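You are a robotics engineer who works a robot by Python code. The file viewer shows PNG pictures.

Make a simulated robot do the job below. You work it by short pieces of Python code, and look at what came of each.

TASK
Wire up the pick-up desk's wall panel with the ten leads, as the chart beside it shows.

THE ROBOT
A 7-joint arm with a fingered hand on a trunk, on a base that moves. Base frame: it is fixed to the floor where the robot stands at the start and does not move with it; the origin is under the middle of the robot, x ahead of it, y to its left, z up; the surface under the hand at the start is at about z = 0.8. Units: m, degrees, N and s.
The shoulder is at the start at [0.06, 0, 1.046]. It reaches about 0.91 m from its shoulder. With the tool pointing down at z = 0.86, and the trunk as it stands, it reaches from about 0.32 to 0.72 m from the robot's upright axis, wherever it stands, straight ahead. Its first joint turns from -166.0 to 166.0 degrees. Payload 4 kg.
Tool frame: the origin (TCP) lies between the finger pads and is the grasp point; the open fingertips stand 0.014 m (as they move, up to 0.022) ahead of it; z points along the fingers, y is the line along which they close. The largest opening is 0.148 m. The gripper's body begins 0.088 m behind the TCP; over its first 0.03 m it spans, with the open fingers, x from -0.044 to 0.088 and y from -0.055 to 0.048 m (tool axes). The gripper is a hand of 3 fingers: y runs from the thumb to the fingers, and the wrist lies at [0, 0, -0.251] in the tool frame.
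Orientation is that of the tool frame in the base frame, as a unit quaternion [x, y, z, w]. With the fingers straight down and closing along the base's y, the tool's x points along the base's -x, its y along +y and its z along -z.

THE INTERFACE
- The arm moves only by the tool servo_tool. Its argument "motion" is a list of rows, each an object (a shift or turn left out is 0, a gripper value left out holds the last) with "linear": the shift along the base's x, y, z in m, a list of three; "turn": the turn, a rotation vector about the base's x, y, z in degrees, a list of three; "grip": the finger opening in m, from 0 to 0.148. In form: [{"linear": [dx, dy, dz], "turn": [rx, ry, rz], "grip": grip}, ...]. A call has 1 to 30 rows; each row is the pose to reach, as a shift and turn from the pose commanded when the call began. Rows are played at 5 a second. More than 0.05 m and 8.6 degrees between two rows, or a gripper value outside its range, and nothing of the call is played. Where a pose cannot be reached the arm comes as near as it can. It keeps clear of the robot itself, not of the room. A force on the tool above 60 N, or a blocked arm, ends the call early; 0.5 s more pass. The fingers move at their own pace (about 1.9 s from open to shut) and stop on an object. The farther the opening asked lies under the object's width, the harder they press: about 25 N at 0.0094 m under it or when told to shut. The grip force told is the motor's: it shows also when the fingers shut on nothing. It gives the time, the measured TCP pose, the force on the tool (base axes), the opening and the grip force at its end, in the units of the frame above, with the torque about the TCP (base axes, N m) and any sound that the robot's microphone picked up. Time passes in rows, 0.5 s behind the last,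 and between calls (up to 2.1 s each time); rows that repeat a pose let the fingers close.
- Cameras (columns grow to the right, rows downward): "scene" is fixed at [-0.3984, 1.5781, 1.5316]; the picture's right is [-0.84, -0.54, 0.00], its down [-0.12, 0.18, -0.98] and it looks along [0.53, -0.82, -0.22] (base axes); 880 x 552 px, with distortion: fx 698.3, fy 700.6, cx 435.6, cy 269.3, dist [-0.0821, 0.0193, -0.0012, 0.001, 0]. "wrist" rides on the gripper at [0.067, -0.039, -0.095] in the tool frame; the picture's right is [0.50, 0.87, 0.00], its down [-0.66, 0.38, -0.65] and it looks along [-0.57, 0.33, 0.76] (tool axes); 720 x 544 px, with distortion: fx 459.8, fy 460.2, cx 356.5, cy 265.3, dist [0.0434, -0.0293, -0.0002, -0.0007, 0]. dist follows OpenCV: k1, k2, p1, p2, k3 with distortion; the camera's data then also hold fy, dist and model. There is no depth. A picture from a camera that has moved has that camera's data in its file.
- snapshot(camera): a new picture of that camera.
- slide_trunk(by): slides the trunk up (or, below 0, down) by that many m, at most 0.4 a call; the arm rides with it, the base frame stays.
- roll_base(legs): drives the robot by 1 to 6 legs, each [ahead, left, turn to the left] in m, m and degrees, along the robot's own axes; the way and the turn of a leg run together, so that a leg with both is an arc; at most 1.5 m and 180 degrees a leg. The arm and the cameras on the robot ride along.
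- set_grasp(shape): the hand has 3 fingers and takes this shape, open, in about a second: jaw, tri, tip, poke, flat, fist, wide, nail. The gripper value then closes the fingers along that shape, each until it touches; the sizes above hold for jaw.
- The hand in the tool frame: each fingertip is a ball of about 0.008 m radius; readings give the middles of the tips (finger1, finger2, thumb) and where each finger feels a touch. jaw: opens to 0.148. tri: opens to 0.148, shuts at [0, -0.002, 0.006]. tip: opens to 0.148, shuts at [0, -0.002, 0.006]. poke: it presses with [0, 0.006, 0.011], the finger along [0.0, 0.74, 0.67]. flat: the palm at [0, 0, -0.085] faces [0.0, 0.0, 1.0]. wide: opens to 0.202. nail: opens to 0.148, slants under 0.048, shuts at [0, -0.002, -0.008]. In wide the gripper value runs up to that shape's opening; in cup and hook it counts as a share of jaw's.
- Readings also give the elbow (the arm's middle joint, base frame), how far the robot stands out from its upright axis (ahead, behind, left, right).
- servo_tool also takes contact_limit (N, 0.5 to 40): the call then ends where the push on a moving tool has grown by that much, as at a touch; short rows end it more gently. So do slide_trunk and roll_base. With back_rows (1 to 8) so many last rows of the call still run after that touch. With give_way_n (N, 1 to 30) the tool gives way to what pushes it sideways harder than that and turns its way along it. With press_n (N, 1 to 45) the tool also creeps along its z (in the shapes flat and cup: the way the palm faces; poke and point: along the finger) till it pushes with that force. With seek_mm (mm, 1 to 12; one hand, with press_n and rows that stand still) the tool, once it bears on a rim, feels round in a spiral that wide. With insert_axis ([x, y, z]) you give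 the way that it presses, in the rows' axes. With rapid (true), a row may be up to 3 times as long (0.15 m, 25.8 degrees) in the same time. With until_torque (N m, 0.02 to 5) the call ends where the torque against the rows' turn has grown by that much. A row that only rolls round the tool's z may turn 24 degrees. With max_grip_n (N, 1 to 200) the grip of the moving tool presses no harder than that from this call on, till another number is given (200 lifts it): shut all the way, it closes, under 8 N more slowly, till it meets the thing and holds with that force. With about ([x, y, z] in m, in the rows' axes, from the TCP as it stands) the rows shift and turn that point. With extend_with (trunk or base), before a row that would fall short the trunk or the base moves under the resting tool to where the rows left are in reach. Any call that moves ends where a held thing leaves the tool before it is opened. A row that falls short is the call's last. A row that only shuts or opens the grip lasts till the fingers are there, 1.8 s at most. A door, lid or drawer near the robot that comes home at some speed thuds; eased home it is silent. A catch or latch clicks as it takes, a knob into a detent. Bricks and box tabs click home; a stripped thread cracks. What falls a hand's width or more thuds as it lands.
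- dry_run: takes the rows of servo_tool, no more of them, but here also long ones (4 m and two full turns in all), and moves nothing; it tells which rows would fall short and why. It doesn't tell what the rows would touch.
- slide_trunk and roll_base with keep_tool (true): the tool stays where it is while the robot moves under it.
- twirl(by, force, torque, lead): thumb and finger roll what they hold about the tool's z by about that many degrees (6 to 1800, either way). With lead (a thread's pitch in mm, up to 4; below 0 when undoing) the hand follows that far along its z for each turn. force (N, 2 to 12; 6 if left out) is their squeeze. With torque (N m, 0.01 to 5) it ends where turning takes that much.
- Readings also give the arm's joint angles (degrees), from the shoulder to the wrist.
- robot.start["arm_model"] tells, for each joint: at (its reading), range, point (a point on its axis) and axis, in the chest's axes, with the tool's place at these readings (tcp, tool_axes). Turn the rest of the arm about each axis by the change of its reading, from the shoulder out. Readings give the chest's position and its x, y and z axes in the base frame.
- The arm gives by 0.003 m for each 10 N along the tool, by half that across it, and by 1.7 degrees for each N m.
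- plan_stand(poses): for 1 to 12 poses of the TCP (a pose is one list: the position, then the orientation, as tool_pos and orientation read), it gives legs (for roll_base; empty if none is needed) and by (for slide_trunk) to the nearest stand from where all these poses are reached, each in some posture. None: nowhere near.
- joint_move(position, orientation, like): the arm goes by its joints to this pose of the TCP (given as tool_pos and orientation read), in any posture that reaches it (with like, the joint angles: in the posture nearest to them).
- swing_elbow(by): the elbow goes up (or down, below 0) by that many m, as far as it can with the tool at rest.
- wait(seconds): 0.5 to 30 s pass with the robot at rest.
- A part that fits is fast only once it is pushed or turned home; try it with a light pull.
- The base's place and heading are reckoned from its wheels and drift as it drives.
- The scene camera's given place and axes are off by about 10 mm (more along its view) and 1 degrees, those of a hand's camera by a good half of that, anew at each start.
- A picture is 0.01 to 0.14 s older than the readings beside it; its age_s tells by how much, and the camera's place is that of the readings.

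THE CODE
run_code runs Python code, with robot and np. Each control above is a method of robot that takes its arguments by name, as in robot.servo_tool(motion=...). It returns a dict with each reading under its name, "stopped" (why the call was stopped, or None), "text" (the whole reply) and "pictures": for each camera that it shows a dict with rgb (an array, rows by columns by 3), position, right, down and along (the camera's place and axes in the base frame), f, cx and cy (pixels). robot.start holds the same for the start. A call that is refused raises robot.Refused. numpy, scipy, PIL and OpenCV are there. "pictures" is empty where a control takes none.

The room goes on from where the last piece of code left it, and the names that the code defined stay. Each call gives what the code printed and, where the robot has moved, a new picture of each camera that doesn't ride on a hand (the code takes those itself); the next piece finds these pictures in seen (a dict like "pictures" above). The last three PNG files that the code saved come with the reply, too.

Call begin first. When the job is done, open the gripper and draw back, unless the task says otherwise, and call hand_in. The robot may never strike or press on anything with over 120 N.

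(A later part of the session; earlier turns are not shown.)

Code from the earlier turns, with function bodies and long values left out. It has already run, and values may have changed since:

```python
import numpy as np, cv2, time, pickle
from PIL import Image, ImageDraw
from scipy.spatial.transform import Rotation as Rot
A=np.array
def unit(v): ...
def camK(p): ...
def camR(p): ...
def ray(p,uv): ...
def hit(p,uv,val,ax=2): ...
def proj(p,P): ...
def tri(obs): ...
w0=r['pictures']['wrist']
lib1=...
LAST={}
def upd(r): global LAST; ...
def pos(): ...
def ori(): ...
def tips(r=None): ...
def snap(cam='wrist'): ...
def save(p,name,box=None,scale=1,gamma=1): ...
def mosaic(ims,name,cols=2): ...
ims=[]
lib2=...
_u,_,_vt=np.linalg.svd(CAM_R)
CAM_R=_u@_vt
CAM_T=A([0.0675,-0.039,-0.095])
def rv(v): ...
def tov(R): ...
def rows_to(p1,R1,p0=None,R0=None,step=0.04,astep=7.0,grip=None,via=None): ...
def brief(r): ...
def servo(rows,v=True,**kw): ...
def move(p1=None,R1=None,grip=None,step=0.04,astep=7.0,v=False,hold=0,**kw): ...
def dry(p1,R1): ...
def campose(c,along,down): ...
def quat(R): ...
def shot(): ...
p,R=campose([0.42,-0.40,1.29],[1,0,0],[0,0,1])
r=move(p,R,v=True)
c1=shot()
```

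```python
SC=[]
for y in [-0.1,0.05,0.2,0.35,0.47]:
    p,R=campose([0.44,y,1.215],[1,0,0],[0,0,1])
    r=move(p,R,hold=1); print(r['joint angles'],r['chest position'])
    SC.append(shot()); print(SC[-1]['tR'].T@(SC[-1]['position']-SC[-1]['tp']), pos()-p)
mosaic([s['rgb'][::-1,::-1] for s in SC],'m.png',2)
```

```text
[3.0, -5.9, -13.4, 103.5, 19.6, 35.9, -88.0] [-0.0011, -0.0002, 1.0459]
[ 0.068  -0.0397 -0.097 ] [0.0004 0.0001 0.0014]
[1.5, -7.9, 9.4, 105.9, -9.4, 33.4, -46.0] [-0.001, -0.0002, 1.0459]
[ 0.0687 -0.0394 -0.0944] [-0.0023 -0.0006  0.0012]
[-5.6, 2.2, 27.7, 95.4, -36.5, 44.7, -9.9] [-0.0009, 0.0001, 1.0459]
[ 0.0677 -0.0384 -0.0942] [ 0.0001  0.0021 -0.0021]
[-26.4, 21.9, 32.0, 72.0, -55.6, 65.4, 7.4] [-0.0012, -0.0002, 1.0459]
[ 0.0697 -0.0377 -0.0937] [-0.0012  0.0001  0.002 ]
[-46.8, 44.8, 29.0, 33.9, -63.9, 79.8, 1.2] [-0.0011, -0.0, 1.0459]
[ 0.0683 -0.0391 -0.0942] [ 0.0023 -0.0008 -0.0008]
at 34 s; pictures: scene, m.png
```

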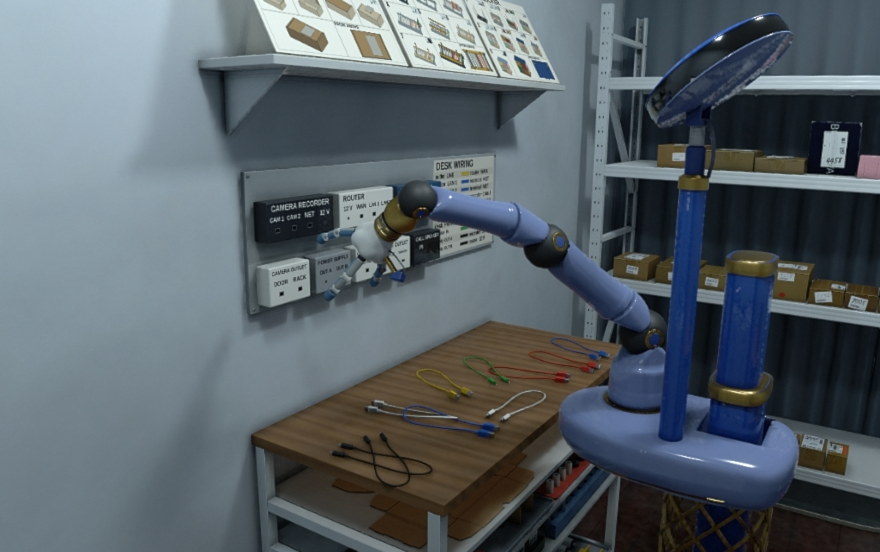

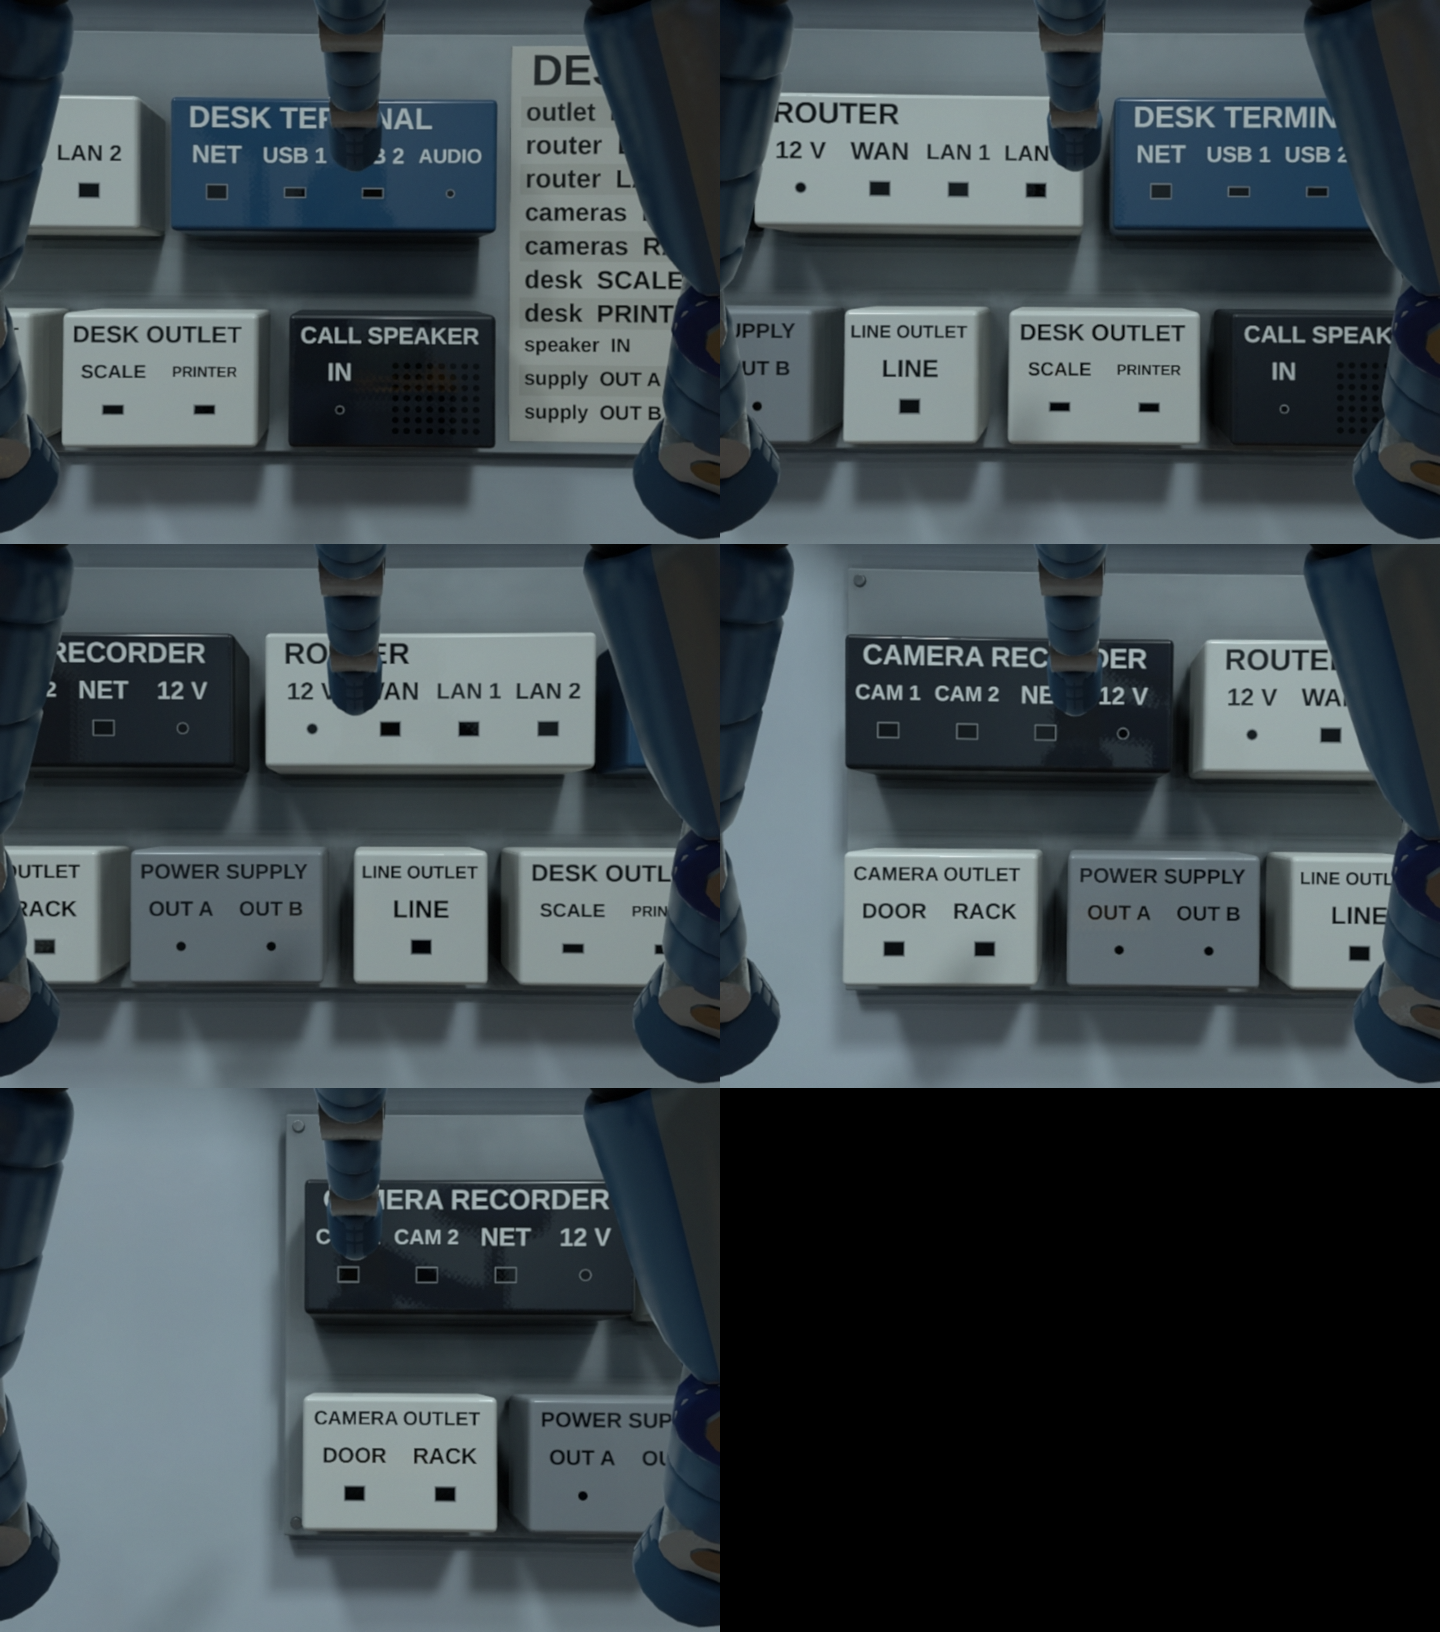

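```python
obs0={
0:{'LAN2':(89,190),'TNET':(217,191),'USB1':(295,192),'USB2':(373,193),'AUDIO':(450,194),'SCALE':(113,409),'PRINTER':(204,409),'IN':(340,410)},
1:{'R12':(80,187),'WAN':(160,188),'LAN1':(238,189),'LAN2':(316,190),'TNET':(441,191),'USB1':(519,191),'USB2':(597,192),'OUTB':(37,406),'LINE':(189,406),'SCALE':(339,406),'PRINTER':(429,407),'IN':(564,409)},
2:{'CNET':(103,184),'C12':(183,184),'R12':(312,185),'WAN':(390,185),'LAN1':(469,185),'LAN2':(548,185),'RACK':(45,402),'OUTA':(181,402),'OUTB':(271,402),'LINE':(421,403),'SCALE':(573,404)},
3:{'CAM1':(168,186),'CAM2':(247,187),'CNET':(325,188),'C12':(403,189),'R12':(532,190),'WAN':(610,191),'DOOR':(174,404),'RACK':(265,404),'OUTA':(399,406),'OUTB':(489,407),'LINE':(639,409)},
4:{'CAM1':(348,186),'CAM2':(427,187),'CNET':(505,187),'C12':(585,187),'DOOR':(354,405),'RACK':(445,406),'OUTA':(583,408)}}
def symc(img,uv,h=13,rng=3):
    # centre of point symmetry near uv
    g=cv2.cvtColor(img,cv2.COLOR_RGB2GRAY).astype(np.float32)
    g=cv2.GaussianBlur(g,(0,0),0.7)
    def cost(c):
        P=cv2.getRectSubPix(g,(2*h+1,2*h+1),(float(c[0]),float(c[1])))
        gx=cv2.Sobel(P,cv2.CV_32F,1,0); gy=cv2.Sobel(P,cv2.CV_32F,0,1); M=np.hypot(gx,gy)[1:-1,1:-1]; M=M-M.mean()
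        return -(M*M[::-1,::-1]).sum()/((M*M).sum()+1e-6)
    best=min(((cost((uv[0]+i,uv[1]+j)),uv[0]+i,uv[1]+j) for i in np.arange(-rng,rng+.1,.5) for j in np.arange(-rng,rng+.1,.5)))
    best=min(((cost((best[1]+i,best[2]+j)),best[1]+i,best[2]+j) for i in np.arange(-.4,.41,.1) for j in np.arange(-.4,.41,.1)))
    return A(best[1:]),-best[0]
OB={}
for i,d in obs0.items():
    for k,(u,v) in d.items():
        c,q=symc(SC[i]['rgb'],(719-u,543-v)); OB.setdefault(k,[]).append((i,c,q))
PORT={}
for k,l in OB.items():
    if len(l)>1:
        X,res=tri([(SC[i],c) for i,c,q in l]); PORT[k]=X; print(k,X,res,[round(float(q),2) for _,_,q in l])
am=robot.start['arm_model']
def fk(q,all=False):
    T=np.eye(4); pts=[]; axs=[]
    for i in range(7):
        a=unit(am['axis'][i]); p=A(am['point'][i]); R=rv(a*(q[i]-am['at'][i]))
        pts.append(T[:3,:3]@p+T[:3,3]); axs.append(T[:3,:3]@a)
        M=np.eye(4); M[:3,:3]=R; M[:3,3]=p-R@p; T=T@M
    P=T[:3,:3]@A(am['tcp'])+T[:3,3]; R=T[:3,:3]@A(am['tool_axes']).T
    return (P,R,pts,axs) if all else (P,R)
Q=[[3.0, -5.9, -13.4, 103.5, 19.6, 35.9, -88.0],[1.5, -7.9, 9.4, 105.9, -9.4, 33.4, -46.0],[-5.6, 2.2, 27.7, 95.4, -36.5, 44.7, -9.9],[-26.4, 21.9, 32.0, 72.0, -55.6, 65.4, 7.4],[-46.8, 44.8, 29.0, 33.9, -63.9, 79.8, 1.2]]
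for q,s in zip(Q,SC):
    P,R=fk(q); P=P+A([-0.001,-0.0001,1.0459])
    print(P,s['tp'],s['position']-s['tR']@CAM_T,tov(R@s['tR'].T),tov(camR(s)@CAM_R.T@s['tR'].T))
```

```text
LAN2 [0.7484 0.0819 1.2739] [array([-0.8, -2.5]), array([ 0.8, -0.2]), array([-0.7,  2.6])] [1.0, 0.99, 1.0]
TNET [ 0.7466 -0.0028  1.2739] [array([-0.1, -1.2]), array([-0. ,  1.2])] [0.99, 0.98]
USB1 [ 0.7465 -0.0548  1.2737] [array([-0. , -1.4]), array([-0.1,  1.4])] [0.94, 0.97]
USB2 [ 0.7471 -0.1068  1.2735] [array([ 0. , -1.4]), array([-0.1,  1.4])] [0.98, 0.97]
SCALE [0.7489 0.0658 1.1282] [array([-0.5, -1.9]), array([1.2, 0.2]), array([-0.5,  1.7])] [1.0, 1.0, 1.0]
PRINTER [0.747 0.005 1.129] [array([ 0.1, -1.1]), array([0.1, 1.1])] [1.0, 0.99]
IN [ 0.7476 -0.0851  1.1284] [array([ 0. , -1.2]), array([0.1, 1.2])] [0.98, 0.98]
R12 [0.7486 0.2383 1.2737] [array([-0. , -1.9]), array([-0.2,  0.5]), array([-0. ,  1.4])] [1.0, 1.0, 1.0]
WAN [0.7488 0.1861 1.2734] [array([ 0.1, -1.9]), array([-0.3,  0.5]), array([0. , 1.4])] [1.0, 1.0, 1.0]
LAN1 [0.7497 0.1339 1.2737] [array([-0.1, -1.2]), array([-0.1,  1.3])] [1.0, 0.99]
OUTB [0.7481 0.2663 1.1285] [array([ 0.3, -1.2]), array([-0.1,  0.1]), array([0.1, 1.1])] [0.83, 1.0, 1.0]
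LINE [0.7491 0.166  1.1277] [array([ 0.3, -1.2]), array([-0.2,  0.2]), array([0.3, 1.1])] [1.0, 1.0, 1.0]
CNET [0.7468 0.3761 1.2737] [array([ 0.3, -0.4]), array([-0.6,  0.8]), array([ 0.4, -0.3])] [0.98, 0.91, 0.84]
C12 [0.7473 0.3243 1.2735] [array([ 0.2, -0.5]), array([-0.5,  0.8]), array([ 0.3, -0.3])] [0.99, 0.94, 0.99]
RACK [0.7464 0.4158 1.1295] [array([ 0.3, -0.3]), array([-0.4,  0.9]), array([ 0.2, -0.6])] [0.99, 0.99, 1.0]
OUTA [0.747  0.3261 1.1289] [array([ 0.3, -0.2]), array([-0.4,  0.9]), array([ 0.2, -0.7])] [1.0, 1.0, 1.0]
CAM1 [0.7444 0.4795 1.2737] [array([0. , 0.3]), array([-0. , -0.3])] [0.97, 0.98]
CAM2 [0.7448 0.428  1.2734] [array([0. , 0.4]), array([-0. , -0.4])] [0.97, 0.95]
DOOR [0.7447 0.4752 1.1301] [array([-0.1,  0.7]), array([-0. , -0.7])] [1.0, 1.0]
[ 0.5617 -0.1002  1.2138] [ 0.5633 -0.0999  1.2132] [ 0.5613 -0.1002  1.2139] [-0.0025  0.0908  0.1519] [-0.0582  0.1036  0.0677]
[0.5608 0.0498 1.2113] [0.5606 0.0494 1.213 ] [0.5603 0.0497 1.2117] [0.1504 0.1673 0.107 ] [0.0712 0.1624 0.091 ]
[0.5629 0.2017 1.2109] [0.563  0.2021 1.2097] [0.5637 0.2027 1.2093] [-0.0581 -0.026  -0.0321] [0.0181 0.0291 0.105 ]
[0.5614 0.3504 1.2132] [0.5617 0.3501 1.2138] [0.5618 0.3524 1.212 ] [ 0.0458  0.0526 -0.1111] [-0.0301  0.1518 -0.0482]
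[0.5642 0.4683 1.2116] [0.5652 0.4692 1.211 ] [0.5654 0.4695 1.2099] [ 0.1038 -0.1818  0.0302] [-0.0444 -0.1156 -0.0346]
at 34 s; pictures: none, as the robot has not moved
```

```python
lib3=r'''
def fkpose(r=None):
    r=r or LAST
    P,R=fk(r['joint angles']); C=A(r['chest axes']).T
    return P+A(r['chest position']),R
def shot():
    p=dict(snap()); p['tp']=pos(); p['tR']=ori(); p['tips']=tips(); p['q']=A(LAST['joint angles']); p['chest']=A(LAST['chest position']); p['cax']=A(LAST['chest axes']); p['xyh']=LAST['robot x, y, heading']; p['t']=LAST['time']
    return p
'''
exec(lib3)
for s,q in zip(SC,Q): s['q']=A(q); s['chest']=A([-0.001,-0.0001,1.0459])
TB=[]
for y in [0.42,0.2,0.0,-0.2,-0.42]:
    p,R=campose([0.46,y,1.13],[0.05,0,-1],[1,0,0])
    if y==0.42: print(p,R,dry(p,R))
    r=move(p,R,hold=1); print(r['joint angles'],r['chest position'])
    TB.append(shot())
mosaic([s['rgb'][::-1,::-1] for s in TB],'m.png',2)
```

```text
[0.463  0.42   1.0071] [[-0.6825  0.394  -0.6155]
 [ 0.5     0.866   0.    ]
 [ 0.5331 -0.3078 -0.7881]] would fall short: row 2, 3, 4, 5, 6, 7, 8, 9 (row 2: the arm is stretched; short by 0.012 m and 5.0 degrees; no clear posture reaches the last pose from here; it does with the base 0.2 m ahead and 0.0 to the left; it does with the tool turned by [20.0, -15.0, -16.0] degrees about the base axes; with extend_with the robot looks for a place from which the rows are in reach)
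fingertips at the last pose, as now bent (base frame): [[0.427, 0.49, 1.027], [0.524, 0.419, 0.951], [0.426, 0.348, 1.027]]
MISS 0.1951 m 73.5 deg t=35 pos=[0.5471, 0.4627, 1.1779] F=[0.5, -0.6, -1.1] gap=0.1467 gf=0.1 | out of reach, approached as far as the arm can: row 3 (row 3: the arm is stretched; short by 0.016 m and 6.0 degrees) [-49.8, 55.1, 34.5, 11.0, -59.8, 93.4, -10.9]
[-49.8, 55.1, 34.5, 11.0, -59.8, 93.4, -10.9] [0.0002, 0.0008, 1.0457]
[1.1, 52.9, 45.4, 58.7, -12.0, 110.6, -20.6] [-0.0, 0.0006, 1.0455]
[23.9, 46.4, 43.7, 70.5, -19.4, 110.9, -41.0] [-0.0004, -0.0003, 1.0465]
[34.3, 49.3, 30.2, 58.3, -28.9, 115.2, -69.2] [-0.0004, -0.0002, 1.046]
MISS 0.1428 m 0.4 deg t=42 pos=[0.4646, -0.2772, 1.0073] F=[-0.2, 0.5, -1.1] gap=0.1467 gf=0.1 | out of reach, approached as far as the arm can: row 3 (row 3: joint 6 at its end (1 is at the shoulder); short by 0.032 m and 1.0 degrees) [18.3, 56.4, -23.1, 41.6, -3.1, 115.6, -97.6]
[18.3, 56.4, -23.1, 41.6, -3.1, 115.6, -97.6] [-0.0001, 0.0001, 1.0443]
at 42 s; pictures: scene, m.png
```

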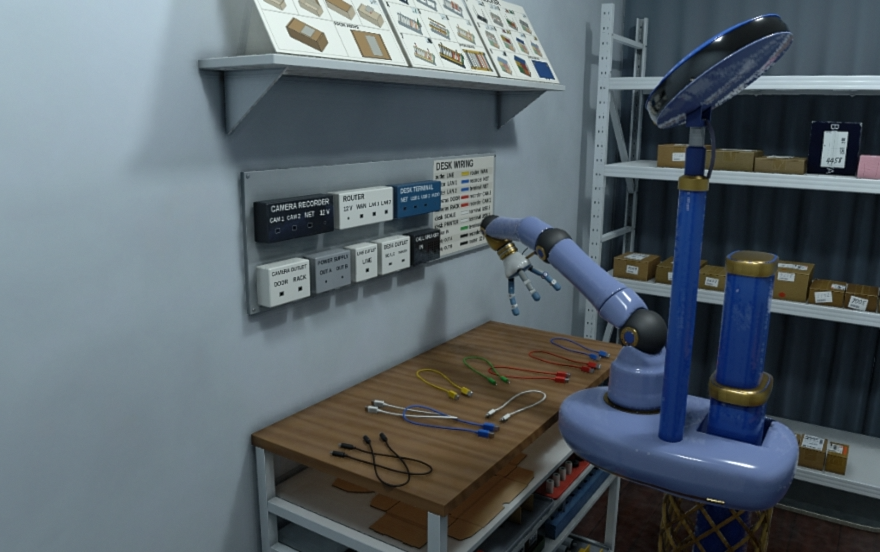

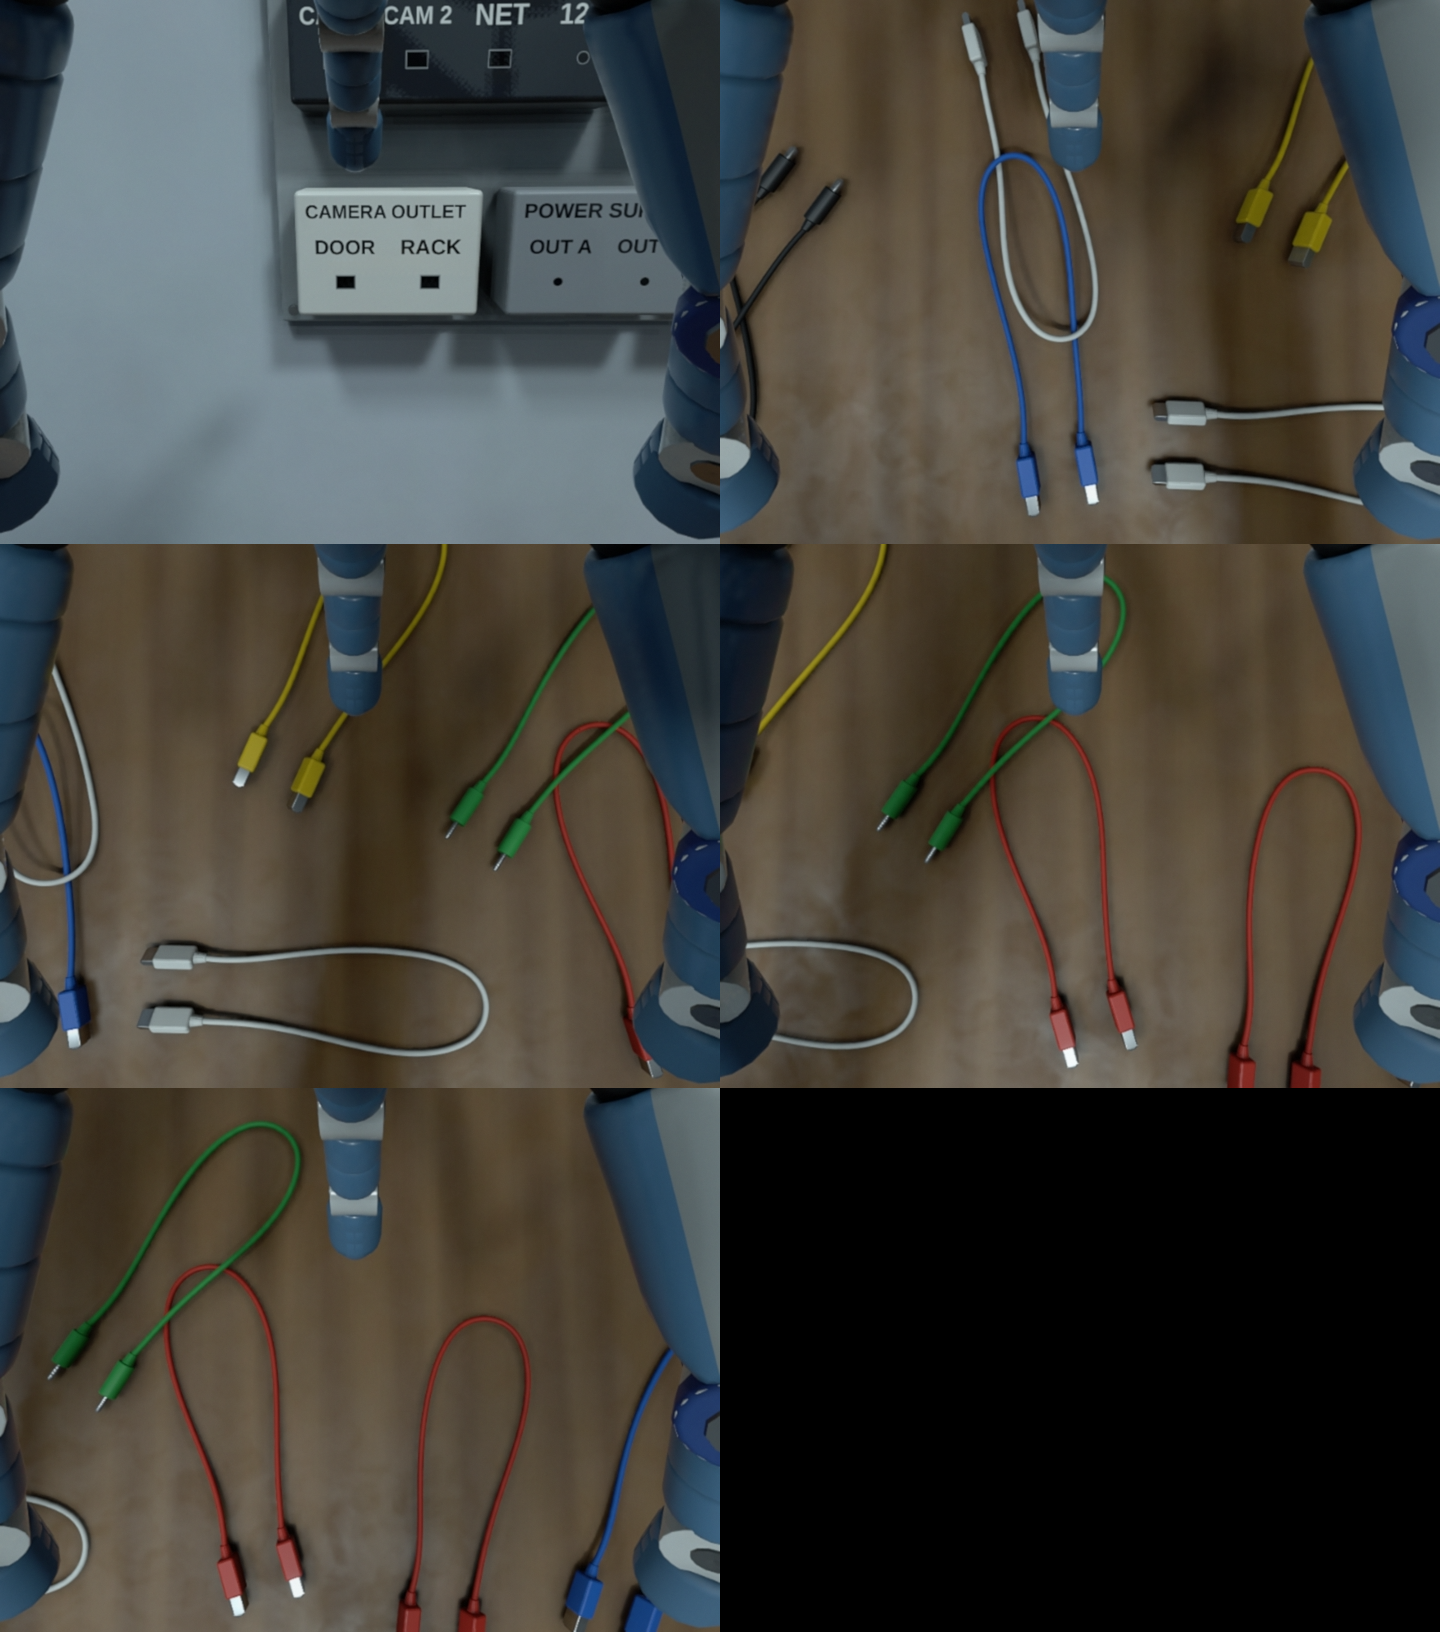

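```python
RD=A([[-1,0,0],[0,1,0],[0,0,-1.]])
def Rz(a): return rv([0,0,a])
def okdry(p,R):
    t=dry(p,R); 
    if not t.startswith('every row'): print(t); return False
    return True
def go(p,R=None,**kw):
    R=ori() if R is None else R
    if not okdry(p,R): raise RuntimeError('dry fail')
    return move(p,R,**kw)
def fl(uv): return (719-uv[0],543-uv[1])
print(hit(TB[3],fl((341,480)),0.808),hit(TB[3],fl((403,463)),0.808),hit(TB[2],fl((176,413)),0.808),hit(TB[2],fl((517,293)),0.806),hit(TB[2],fl((310,233)),0.808))
CL=[]
go([0.40,-0.22,0.98],RD)
go([0.33,-0.21,0.85],RD,hold=1); CL.append(shot())
go([0.37,0.09,0.87],RD); go([0.37,0.10,0.85],RD,hold=1); CL.append(shot())
go([0.45,-0.08,0.85],RD,hold=1); CL.append(shot())
go([0.50,0.04,0.85],RD,hold=1); CL.append(shot())
mosaic([save(s,None,(160,110,560,410),2.4) for s in CL],'m.png',2)
```

```text
[ 0.3366 -0.1877  0.808 ] [ 0.3481 -0.2299  0.808 ] [0.3845 0.126  0.808 ] [ 0.4674 -0.1089  0.806 ] [0.5086 0.0361 0.808 ]
at 51 s; pictures: scene, m.png
```

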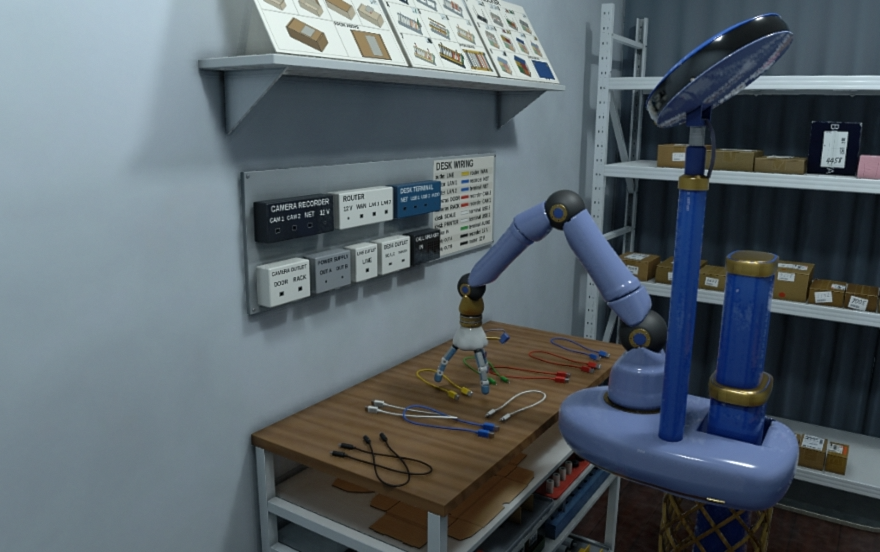

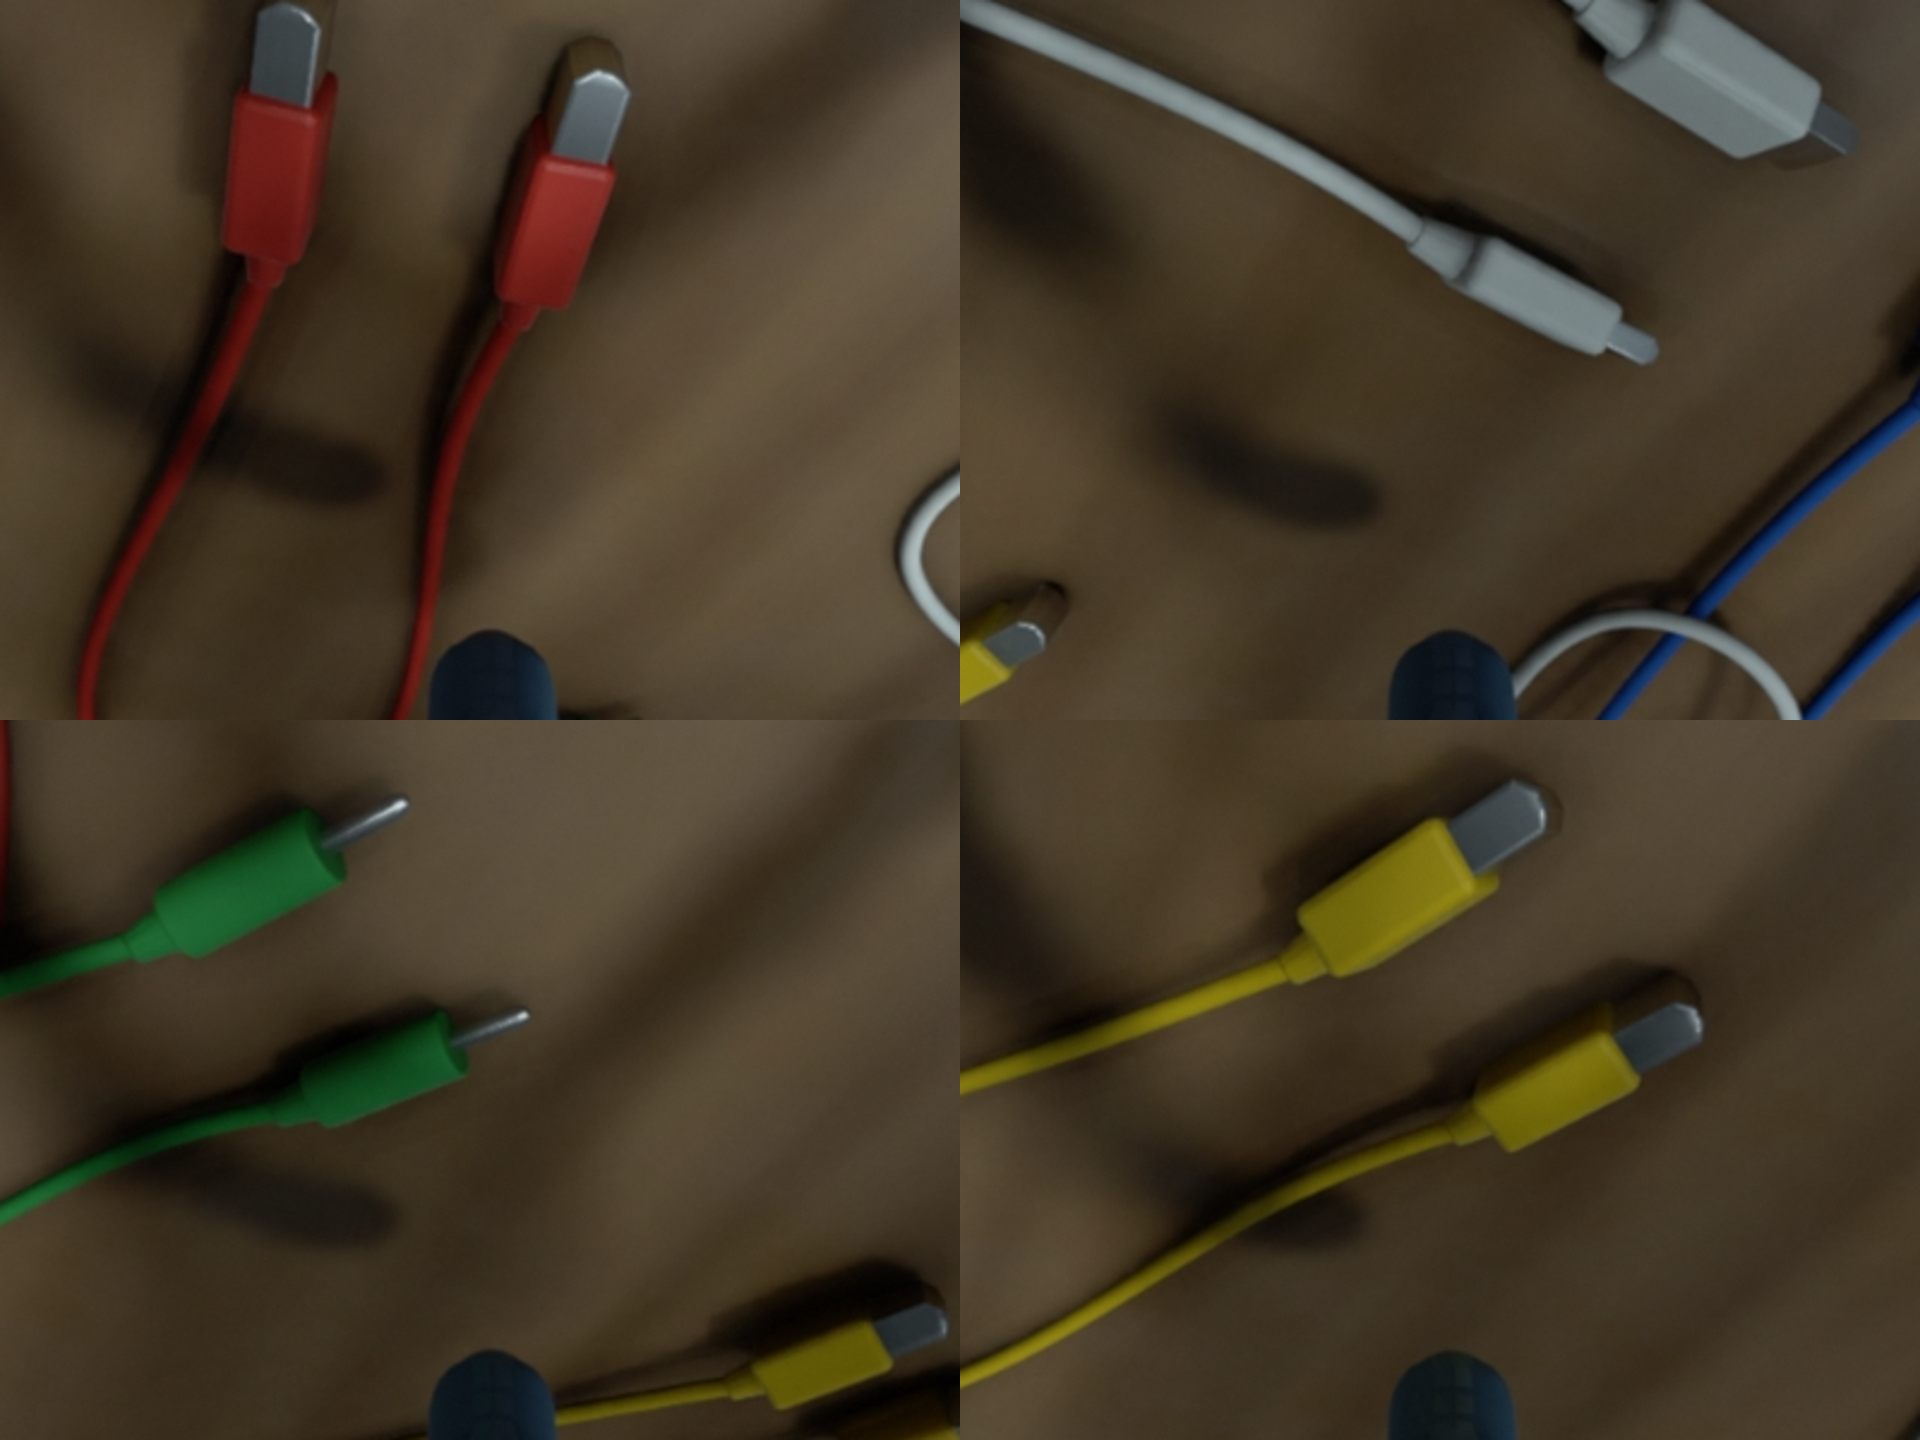

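```python
TC={'position':CAM_T,'right':CAM_R[:,0],'down':CAM_R[:,1],'along':CAM_R[:,2],'f':459.8,'fy':460.2,'cx':356.5,'cy':265.3,'dist':w0['dist']}
def hitplane(p,uv,P0,n):
    d=ray(p,uv)[0]; o=A(p['position']); return o+d*((A(P0)-o)@n/(d@n))
er=A([np.cos(np.pi/6),np.sin(np.pi/6),0]); et=A([np.sin(np.pi/6),-np.cos(np.pi/6),0])
for nm,uv in [('jaw30 dip',(501,165)),('jaw30 pip',(637,225)),('jaw15 dip',(1195-720,177)),('jaw15 pip',(1341-720,232)),('nail30 dip',(542,1251-1088))]:
    for off in [0.008,0.011]:
        P=hitplane(TC,uv,et*off,et); print(nm,off,'r %.4f z %.4f'%(P@er,P[2]))
for t in [[0.0182, 0.0116, 0.0069], [-0.0189, 0.0104, 0.0061], [-0.0006, -0.0223, 0.006]]: print(proj(TC,t))
def cl(i,u,v): return (160+(u-960*(i%2))/2.4,110+(v-720*(i//2))/2.4)
for nm,i,z,pts in [('red',0,0.816,[(235,95),(318,108),(224,247),(298,262),(252,92),(309,103),(290,3)]),('white',1,0.816,[(1497,240),(1622,308),(1600,353),(1470,283),(1657,352)]),('green',2,0.806,[(157,895),(305,812),(345,880),(197,955),(407,803),(128,948)]),('yellow',3,0.816,[(1298,910),(1440,820),(1476,885),(1338,975),(1535,798)])]:
    P=hit(CL[i],[cl(i,*u) for u in pts],z); print(nm); print(P); print(np.linalg.norm(P[:,None]-P[None],axis=2)*1000)
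ims[0]['rgb'].shape
save(ims[1],'a.png',(180,90,720,420),2.5,0.7)
```

```text
jaw30 dip 0.008 r 0.0416 z -0.0030
jaw30 dip 0.011 r 0.0415 z -0.0076
jaw30 pip 0.008 r 0.0557 z -0.0354
jaw30 pip 0.011 r 0.0549 z -0.0384
jaw15 dip 0.008 r 0.0356 z -0.0029
jaw15 dip 0.011 r 0.0357 z -0.0076
jaw15 pip 0.008 r 0.0533 z -0.0356
jaw15 pip 0.011 r 0.0525 z -0.0386
nail30 dip 0.008 r 0.0488 z -0.0088
nail30 dip 0.011 r 0.0483 z -0.0132
[429.12   207.5592]
[355.1433 295.0314]
[281.5542 207.3112]
red
[[ 0.3321 -0.239   0.816 ]
 [ 0.3285 -0.2292  0.816 ]
 [ 0.3545 -0.2316  0.816 ]
 [ 0.3518 -0.2216  0.816 ]
 [ 0.3307 -0.2373  0.816 ]
 [ 0.3285 -0.2305  0.816 ]
 [ 0.3177 -0.2378  0.816 ]]
[[ 0.     10.4445 23.5961 26.2332  2.2303  9.2771 14.4428]
 [10.4445  0.     26.1134 24.4285  8.3921  1.2823 13.8186]
 [23.5961 26.1134  0.     10.4003 24.5321 26.0891 37.3216]
 [26.2332 24.4285 10.4003  0.     26.291  24.9159 37.6866]
 [ 2.2303  8.3921 24.5321 26.291   0.      7.1802 12.9512]
 [ 9.2771  1.2823 26.0891 24.9159  7.1802  0.     13.0061]
 [14.4428 13.8186 37.3216 37.6866 12.9512 13.0061  0.    ]]
white
[[0.3714 0.1114 0.816 ]
 [0.3723 0.1336 0.816 ]
 [0.3809 0.1359 0.816 ]
 [0.3795 0.112  0.816 ]
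 [0.3764 0.1432 0.816 ]]
[[ 0.     22.2211 26.2793  8.219  32.214 ]
 [22.2211  0.      8.9007 22.7724 10.4627]
 [26.2793  8.9007  0.     23.9078  8.5802]
 [ 8.219  22.7724 23.9078  0.     31.3515]
 [32.214  10.4627  8.5802 31.3515  0.    ]]
green
[[ 0.4726 -0.1189  0.806 ]
 [ 0.4505 -0.106   0.806 ]
 [ 0.4572 -0.0969  0.806 ]
 [ 0.4794 -0.1104  0.806 ]
 [ 0.4426 -0.0947  0.806 ]
 [ 0.4832 -0.1195  0.806 ]]
[[ 0.     25.5388 26.832  10.8476 38.5234 10.6508]
 [25.5388  0.     11.2649 29.169  13.7967 35.3857]
 [26.832  11.2649  0.     25.9692 14.7764 34.5104]
 [10.8476 29.169  25.9692  0.     39.9984  9.9302]
 [38.5234 13.7967 14.7764 39.9984  0.     47.6313]
 [10.6508 35.3857 34.5104  9.9302 47.6313  0.    ]]
yellow
[[0.51   0.0235 0.816 ]
 [0.489  0.0335 0.816 ]
 [0.4947 0.0423 0.816 ]
 [0.5168 0.0329 0.816 ]
 [0.4805 0.0423 0.816 ]]
[[ 0.     23.2734 24.2897 11.6254 35.0373]
 [23.2734  0.     10.527  27.7973 12.2792]
 [24.2897 10.527   0.     24.012  14.2286]
 [11.6254 27.7973 24.012   0.     37.5152]
 [35.0373 12.2792 14.2286 37.5152  0.    ]]
at 51 s; pictures: a.png
```

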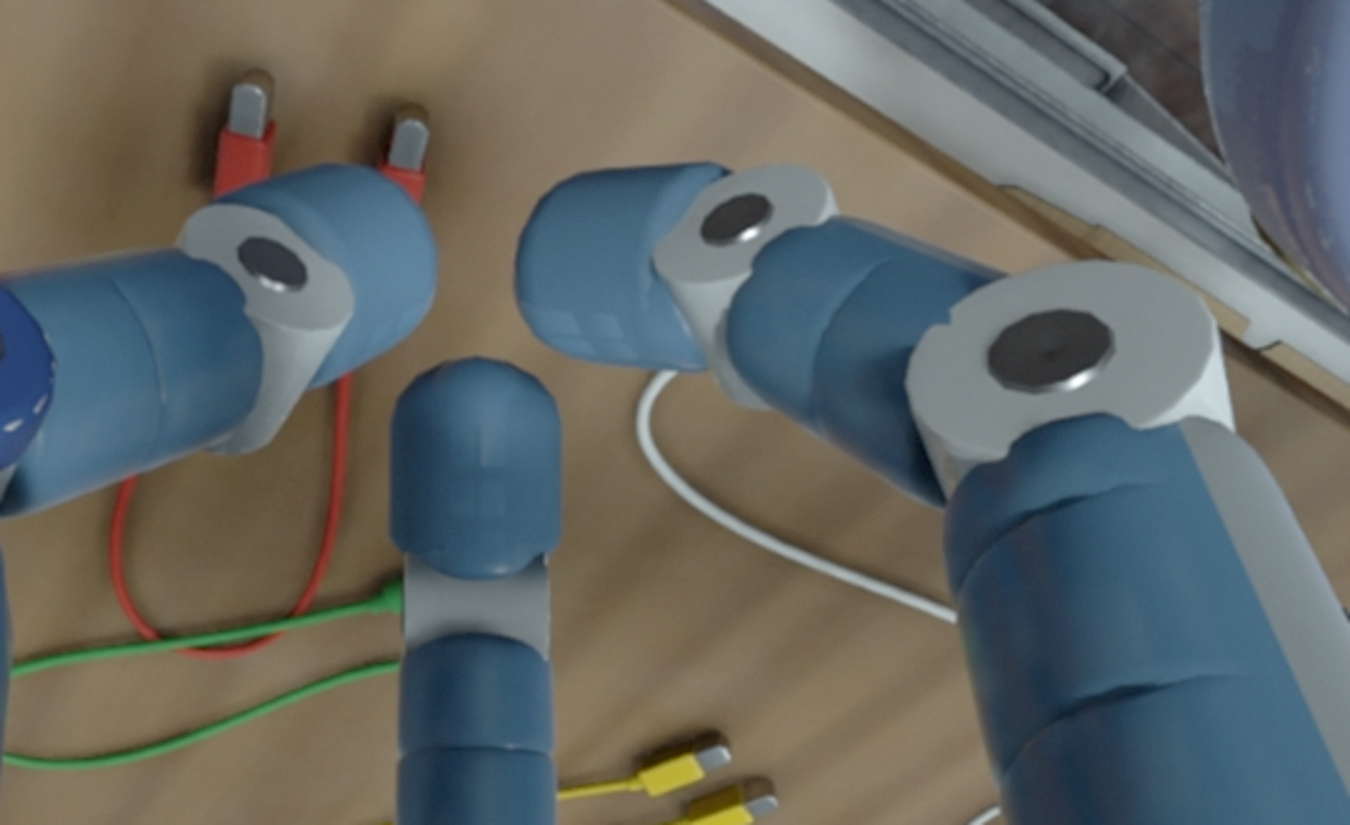

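```python
lib4=r'''
AZ=np.radians([30,150,270])
def hand_spheres(g=0.148):
    r=g/2+0.008
    S=[]
    for a in AZ:
        e=A([np.cos(a),np.sin(a),0])
        if r<0.03: dip=(r+0.02,-0.005); pip=(0.046+0.45*r,-0.037)
        else: dip=(min(r+0.02,0.05+0.45*(r-0.03)),-0.005-0.2*(r-0.03)); pip=(0.06,-0.042)
        S+=[(e*r+[0,0,0.006],0.008),(e*dip[0]+[0,0,dip[1]],0.010),(e*pip[0]+[0,0,pip[1]],0.013),(e*0.04+[0,0,-0.08],0.014)]
    S+=[(A([0,0,-0.125]),0.05),(A([0,0,-0.19]),0.045),(A([0,0,-0.251]),0.06),(CAM_T+A([0.005,-0.003,-0.008]),0.026)]
    return S
FACE=0.748; WALL=0.795; TZ=0.80
def boxd(P,lo,hi):
    d=np.maximum(A(lo)-P,P-A(hi)); return np.linalg.norm(np.maximum(d,0))+min(d.max(),0)
def room(): return {'table':([0.25,-0.56,0.76],[0.8,0.57,TZ]),'wall':([WALL,-3,0],[2,3,3]),'up':([FACE,-0.2,1.245],[0.9,0.515,1.34]),'low':([FACE,-0.2,1.10],[0.9,0.515,1.195]),'shelf':([0.6,-0.75,1.60],[0.9,0.75,1.9]),'br1':([0.62,0.53,1.48],[0.9,0.62,1.62]),'br2':([0.62,-0.66,1.48],[0.9,-0.55,1.62])}
def clear(p,R,g=0.148):
    best=(9,None,None); Rm=room()
    for i,(c,rad) in enumerate(hand_spheres(g)):
        P=p+R@c
        for k,(lo,hi) in Rm.items():
            d=boxd(P,lo,hi)-rad
            if d<best[0]: best=(round(float(d),4),k,i)
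    return best
def pathclear(p1,R1,g=None,p0=None,R0=None):
    p0=pos() if p0 is None else p0; R0=ori() if R0 is None else R0
    g=LAST['finger_gap'] if g is None else g
    d,w,n=rows_to(p1,R1,p0,R0,step=0.02,astep=5)
    return min((clear(p0+d*k/n,rv(w*k/n)@R0,g) for k in range(1,n+1)),key=lambda x:x[0])
def go(p=None,R=None,margin=0.004,**kw):
    R=ori() if R is None else R; p=pos() if p is None else A(p,float)
    c=pathclear(p,R,max(kw.get('grip') or 0,LAST['finger_gap']))
    if c[0]<margin: raise RuntimeError('clearance %s'%(c,))
    if not okdry(p,R): raise RuntimeError('dry fail')
    r=move(p,R,**kw)
    if r.get('stopped') and 'contact_limit' not in kw: raise RuntimeError('stopped')
    return r
def lookat(target,dirv,dist,down):
    d=unit(dirv); return campose(A(target)-d*dist,d,down)
'''
open('lib4.py','w').write(lib4); exec(lib4)
go([0.45,0.04,1.0],RD)
CAL=[]
tg=A([0.748,0.14,1.2])
def tryview(tg,dv,dist,roll):
    d=unit(dv); dn=rv(d*roll)@A([0,0,1.])
    p,R=lookat(tg,d,dist,dn)
    try:
        go(p,R,hold=2,margin=0.02); CAL.append(shot()); print('ok',dv,roll,LAST['joint angles'])
    except RuntimeError as e: print('skip',dv,roll,str(e)[:100])
for dv,dist,roll in [([1,0,-0.6],0.27,0),([1,0,0],0.24,0),([1,0.5,0],0.26,0),([1,0.3,0],0.26,45),([1,0,0],0.26,90),([1,0,-0.4],0.26,130),([1,0,-0.3],0.26,175),([1,-0.4,-0.3],0.26,100),([1,-0.5,0],0.26,30),([1,-0.3,0],0.26,-40),([1,0,0],0.26,-90),([1,0.4,-0.3],0.26,-90)]:
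    tryview(tg,dv,dist,roll)
mosaic([save(s,None,None,0.6) for s in CAL],'m.png',4)
```

```text
would fall short: row 7 (row 7: the arm is stretched; short by 0.026 m and 2.0 degrees; the last pose is in reach with the trunk moved by 0.05 m; with extend_with the robot looks for a place from which the rows are in reach)
fingertips at the last pose, as now bent (base frame): [[0.582, 0.211, 1.254], [0.699, 0.14, 1.292], [0.583, 0.069, 1.254]]
skip [1, 0, -0.6] 0 dry fail
ok [1, 0, 0] 0 [-22.9, 7.7, -3.3, 90.9, -24.3, 36.7, -26.7]
ok [1, 0.5, 0] 0 [0.7, 5.7, -0.1, 93.9, 33.0, 39.5, -105.5]
ok [1, 0.3, 0] 45 [8.9, 9.7, 0.0, 97.1, 67.9, 53.5, -98.0]
ok [1, 0, 0] 90 [8.5, 8.4, 5.5, 120.3, 122.5, 55.2, -109.4]
ok [1, 0, -0.4] 130 [6.5, 4.3, 9.5, 120.4, 141.8, 48.1, -75.6]
would fall short: row 3, 4, 5 (row 3: joint 5 at its end (1 is at the shoulder); short by 0.003 m and 11.0 degrees; another posture of the arm reaches the last pose; with extend_with the robot looks for a place from which the rows are in reach)
fingertips at the last pose, as now bent (base frame): [[0.608, 0.073, 1.288], [0.656, 0.136, 1.171], [0.605, 0.215, 1.277]]
skip [1, 0, -0.3] 175 dry fail
ok [1, -0.4, -0.3] 100 [-93.9, 38.1, -100.1, 116.5, 139.4, 39.3, -59.6]
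ok [1, -0.5, 0] 30 [-87.7, 51.7, -103.9, 92.0, 61.2, 45.0, -35.3]
ok [1, -0.3, 0] -40 [-75.2, 64.9, -103.1, 65.2, 26.9, 70.1, -59.5]
ok [1, 0, 0] -90 [-87.7, 79.1, -105.0, 96.3, 9.5, 31.9, -85.9]
ok [1, 0.4, -0.3] -90 [-95.1, 43.1, -100.1, 107.9, -3.9, 7.7, -112.7]
at 74 s; pictures: scene, m.png
```

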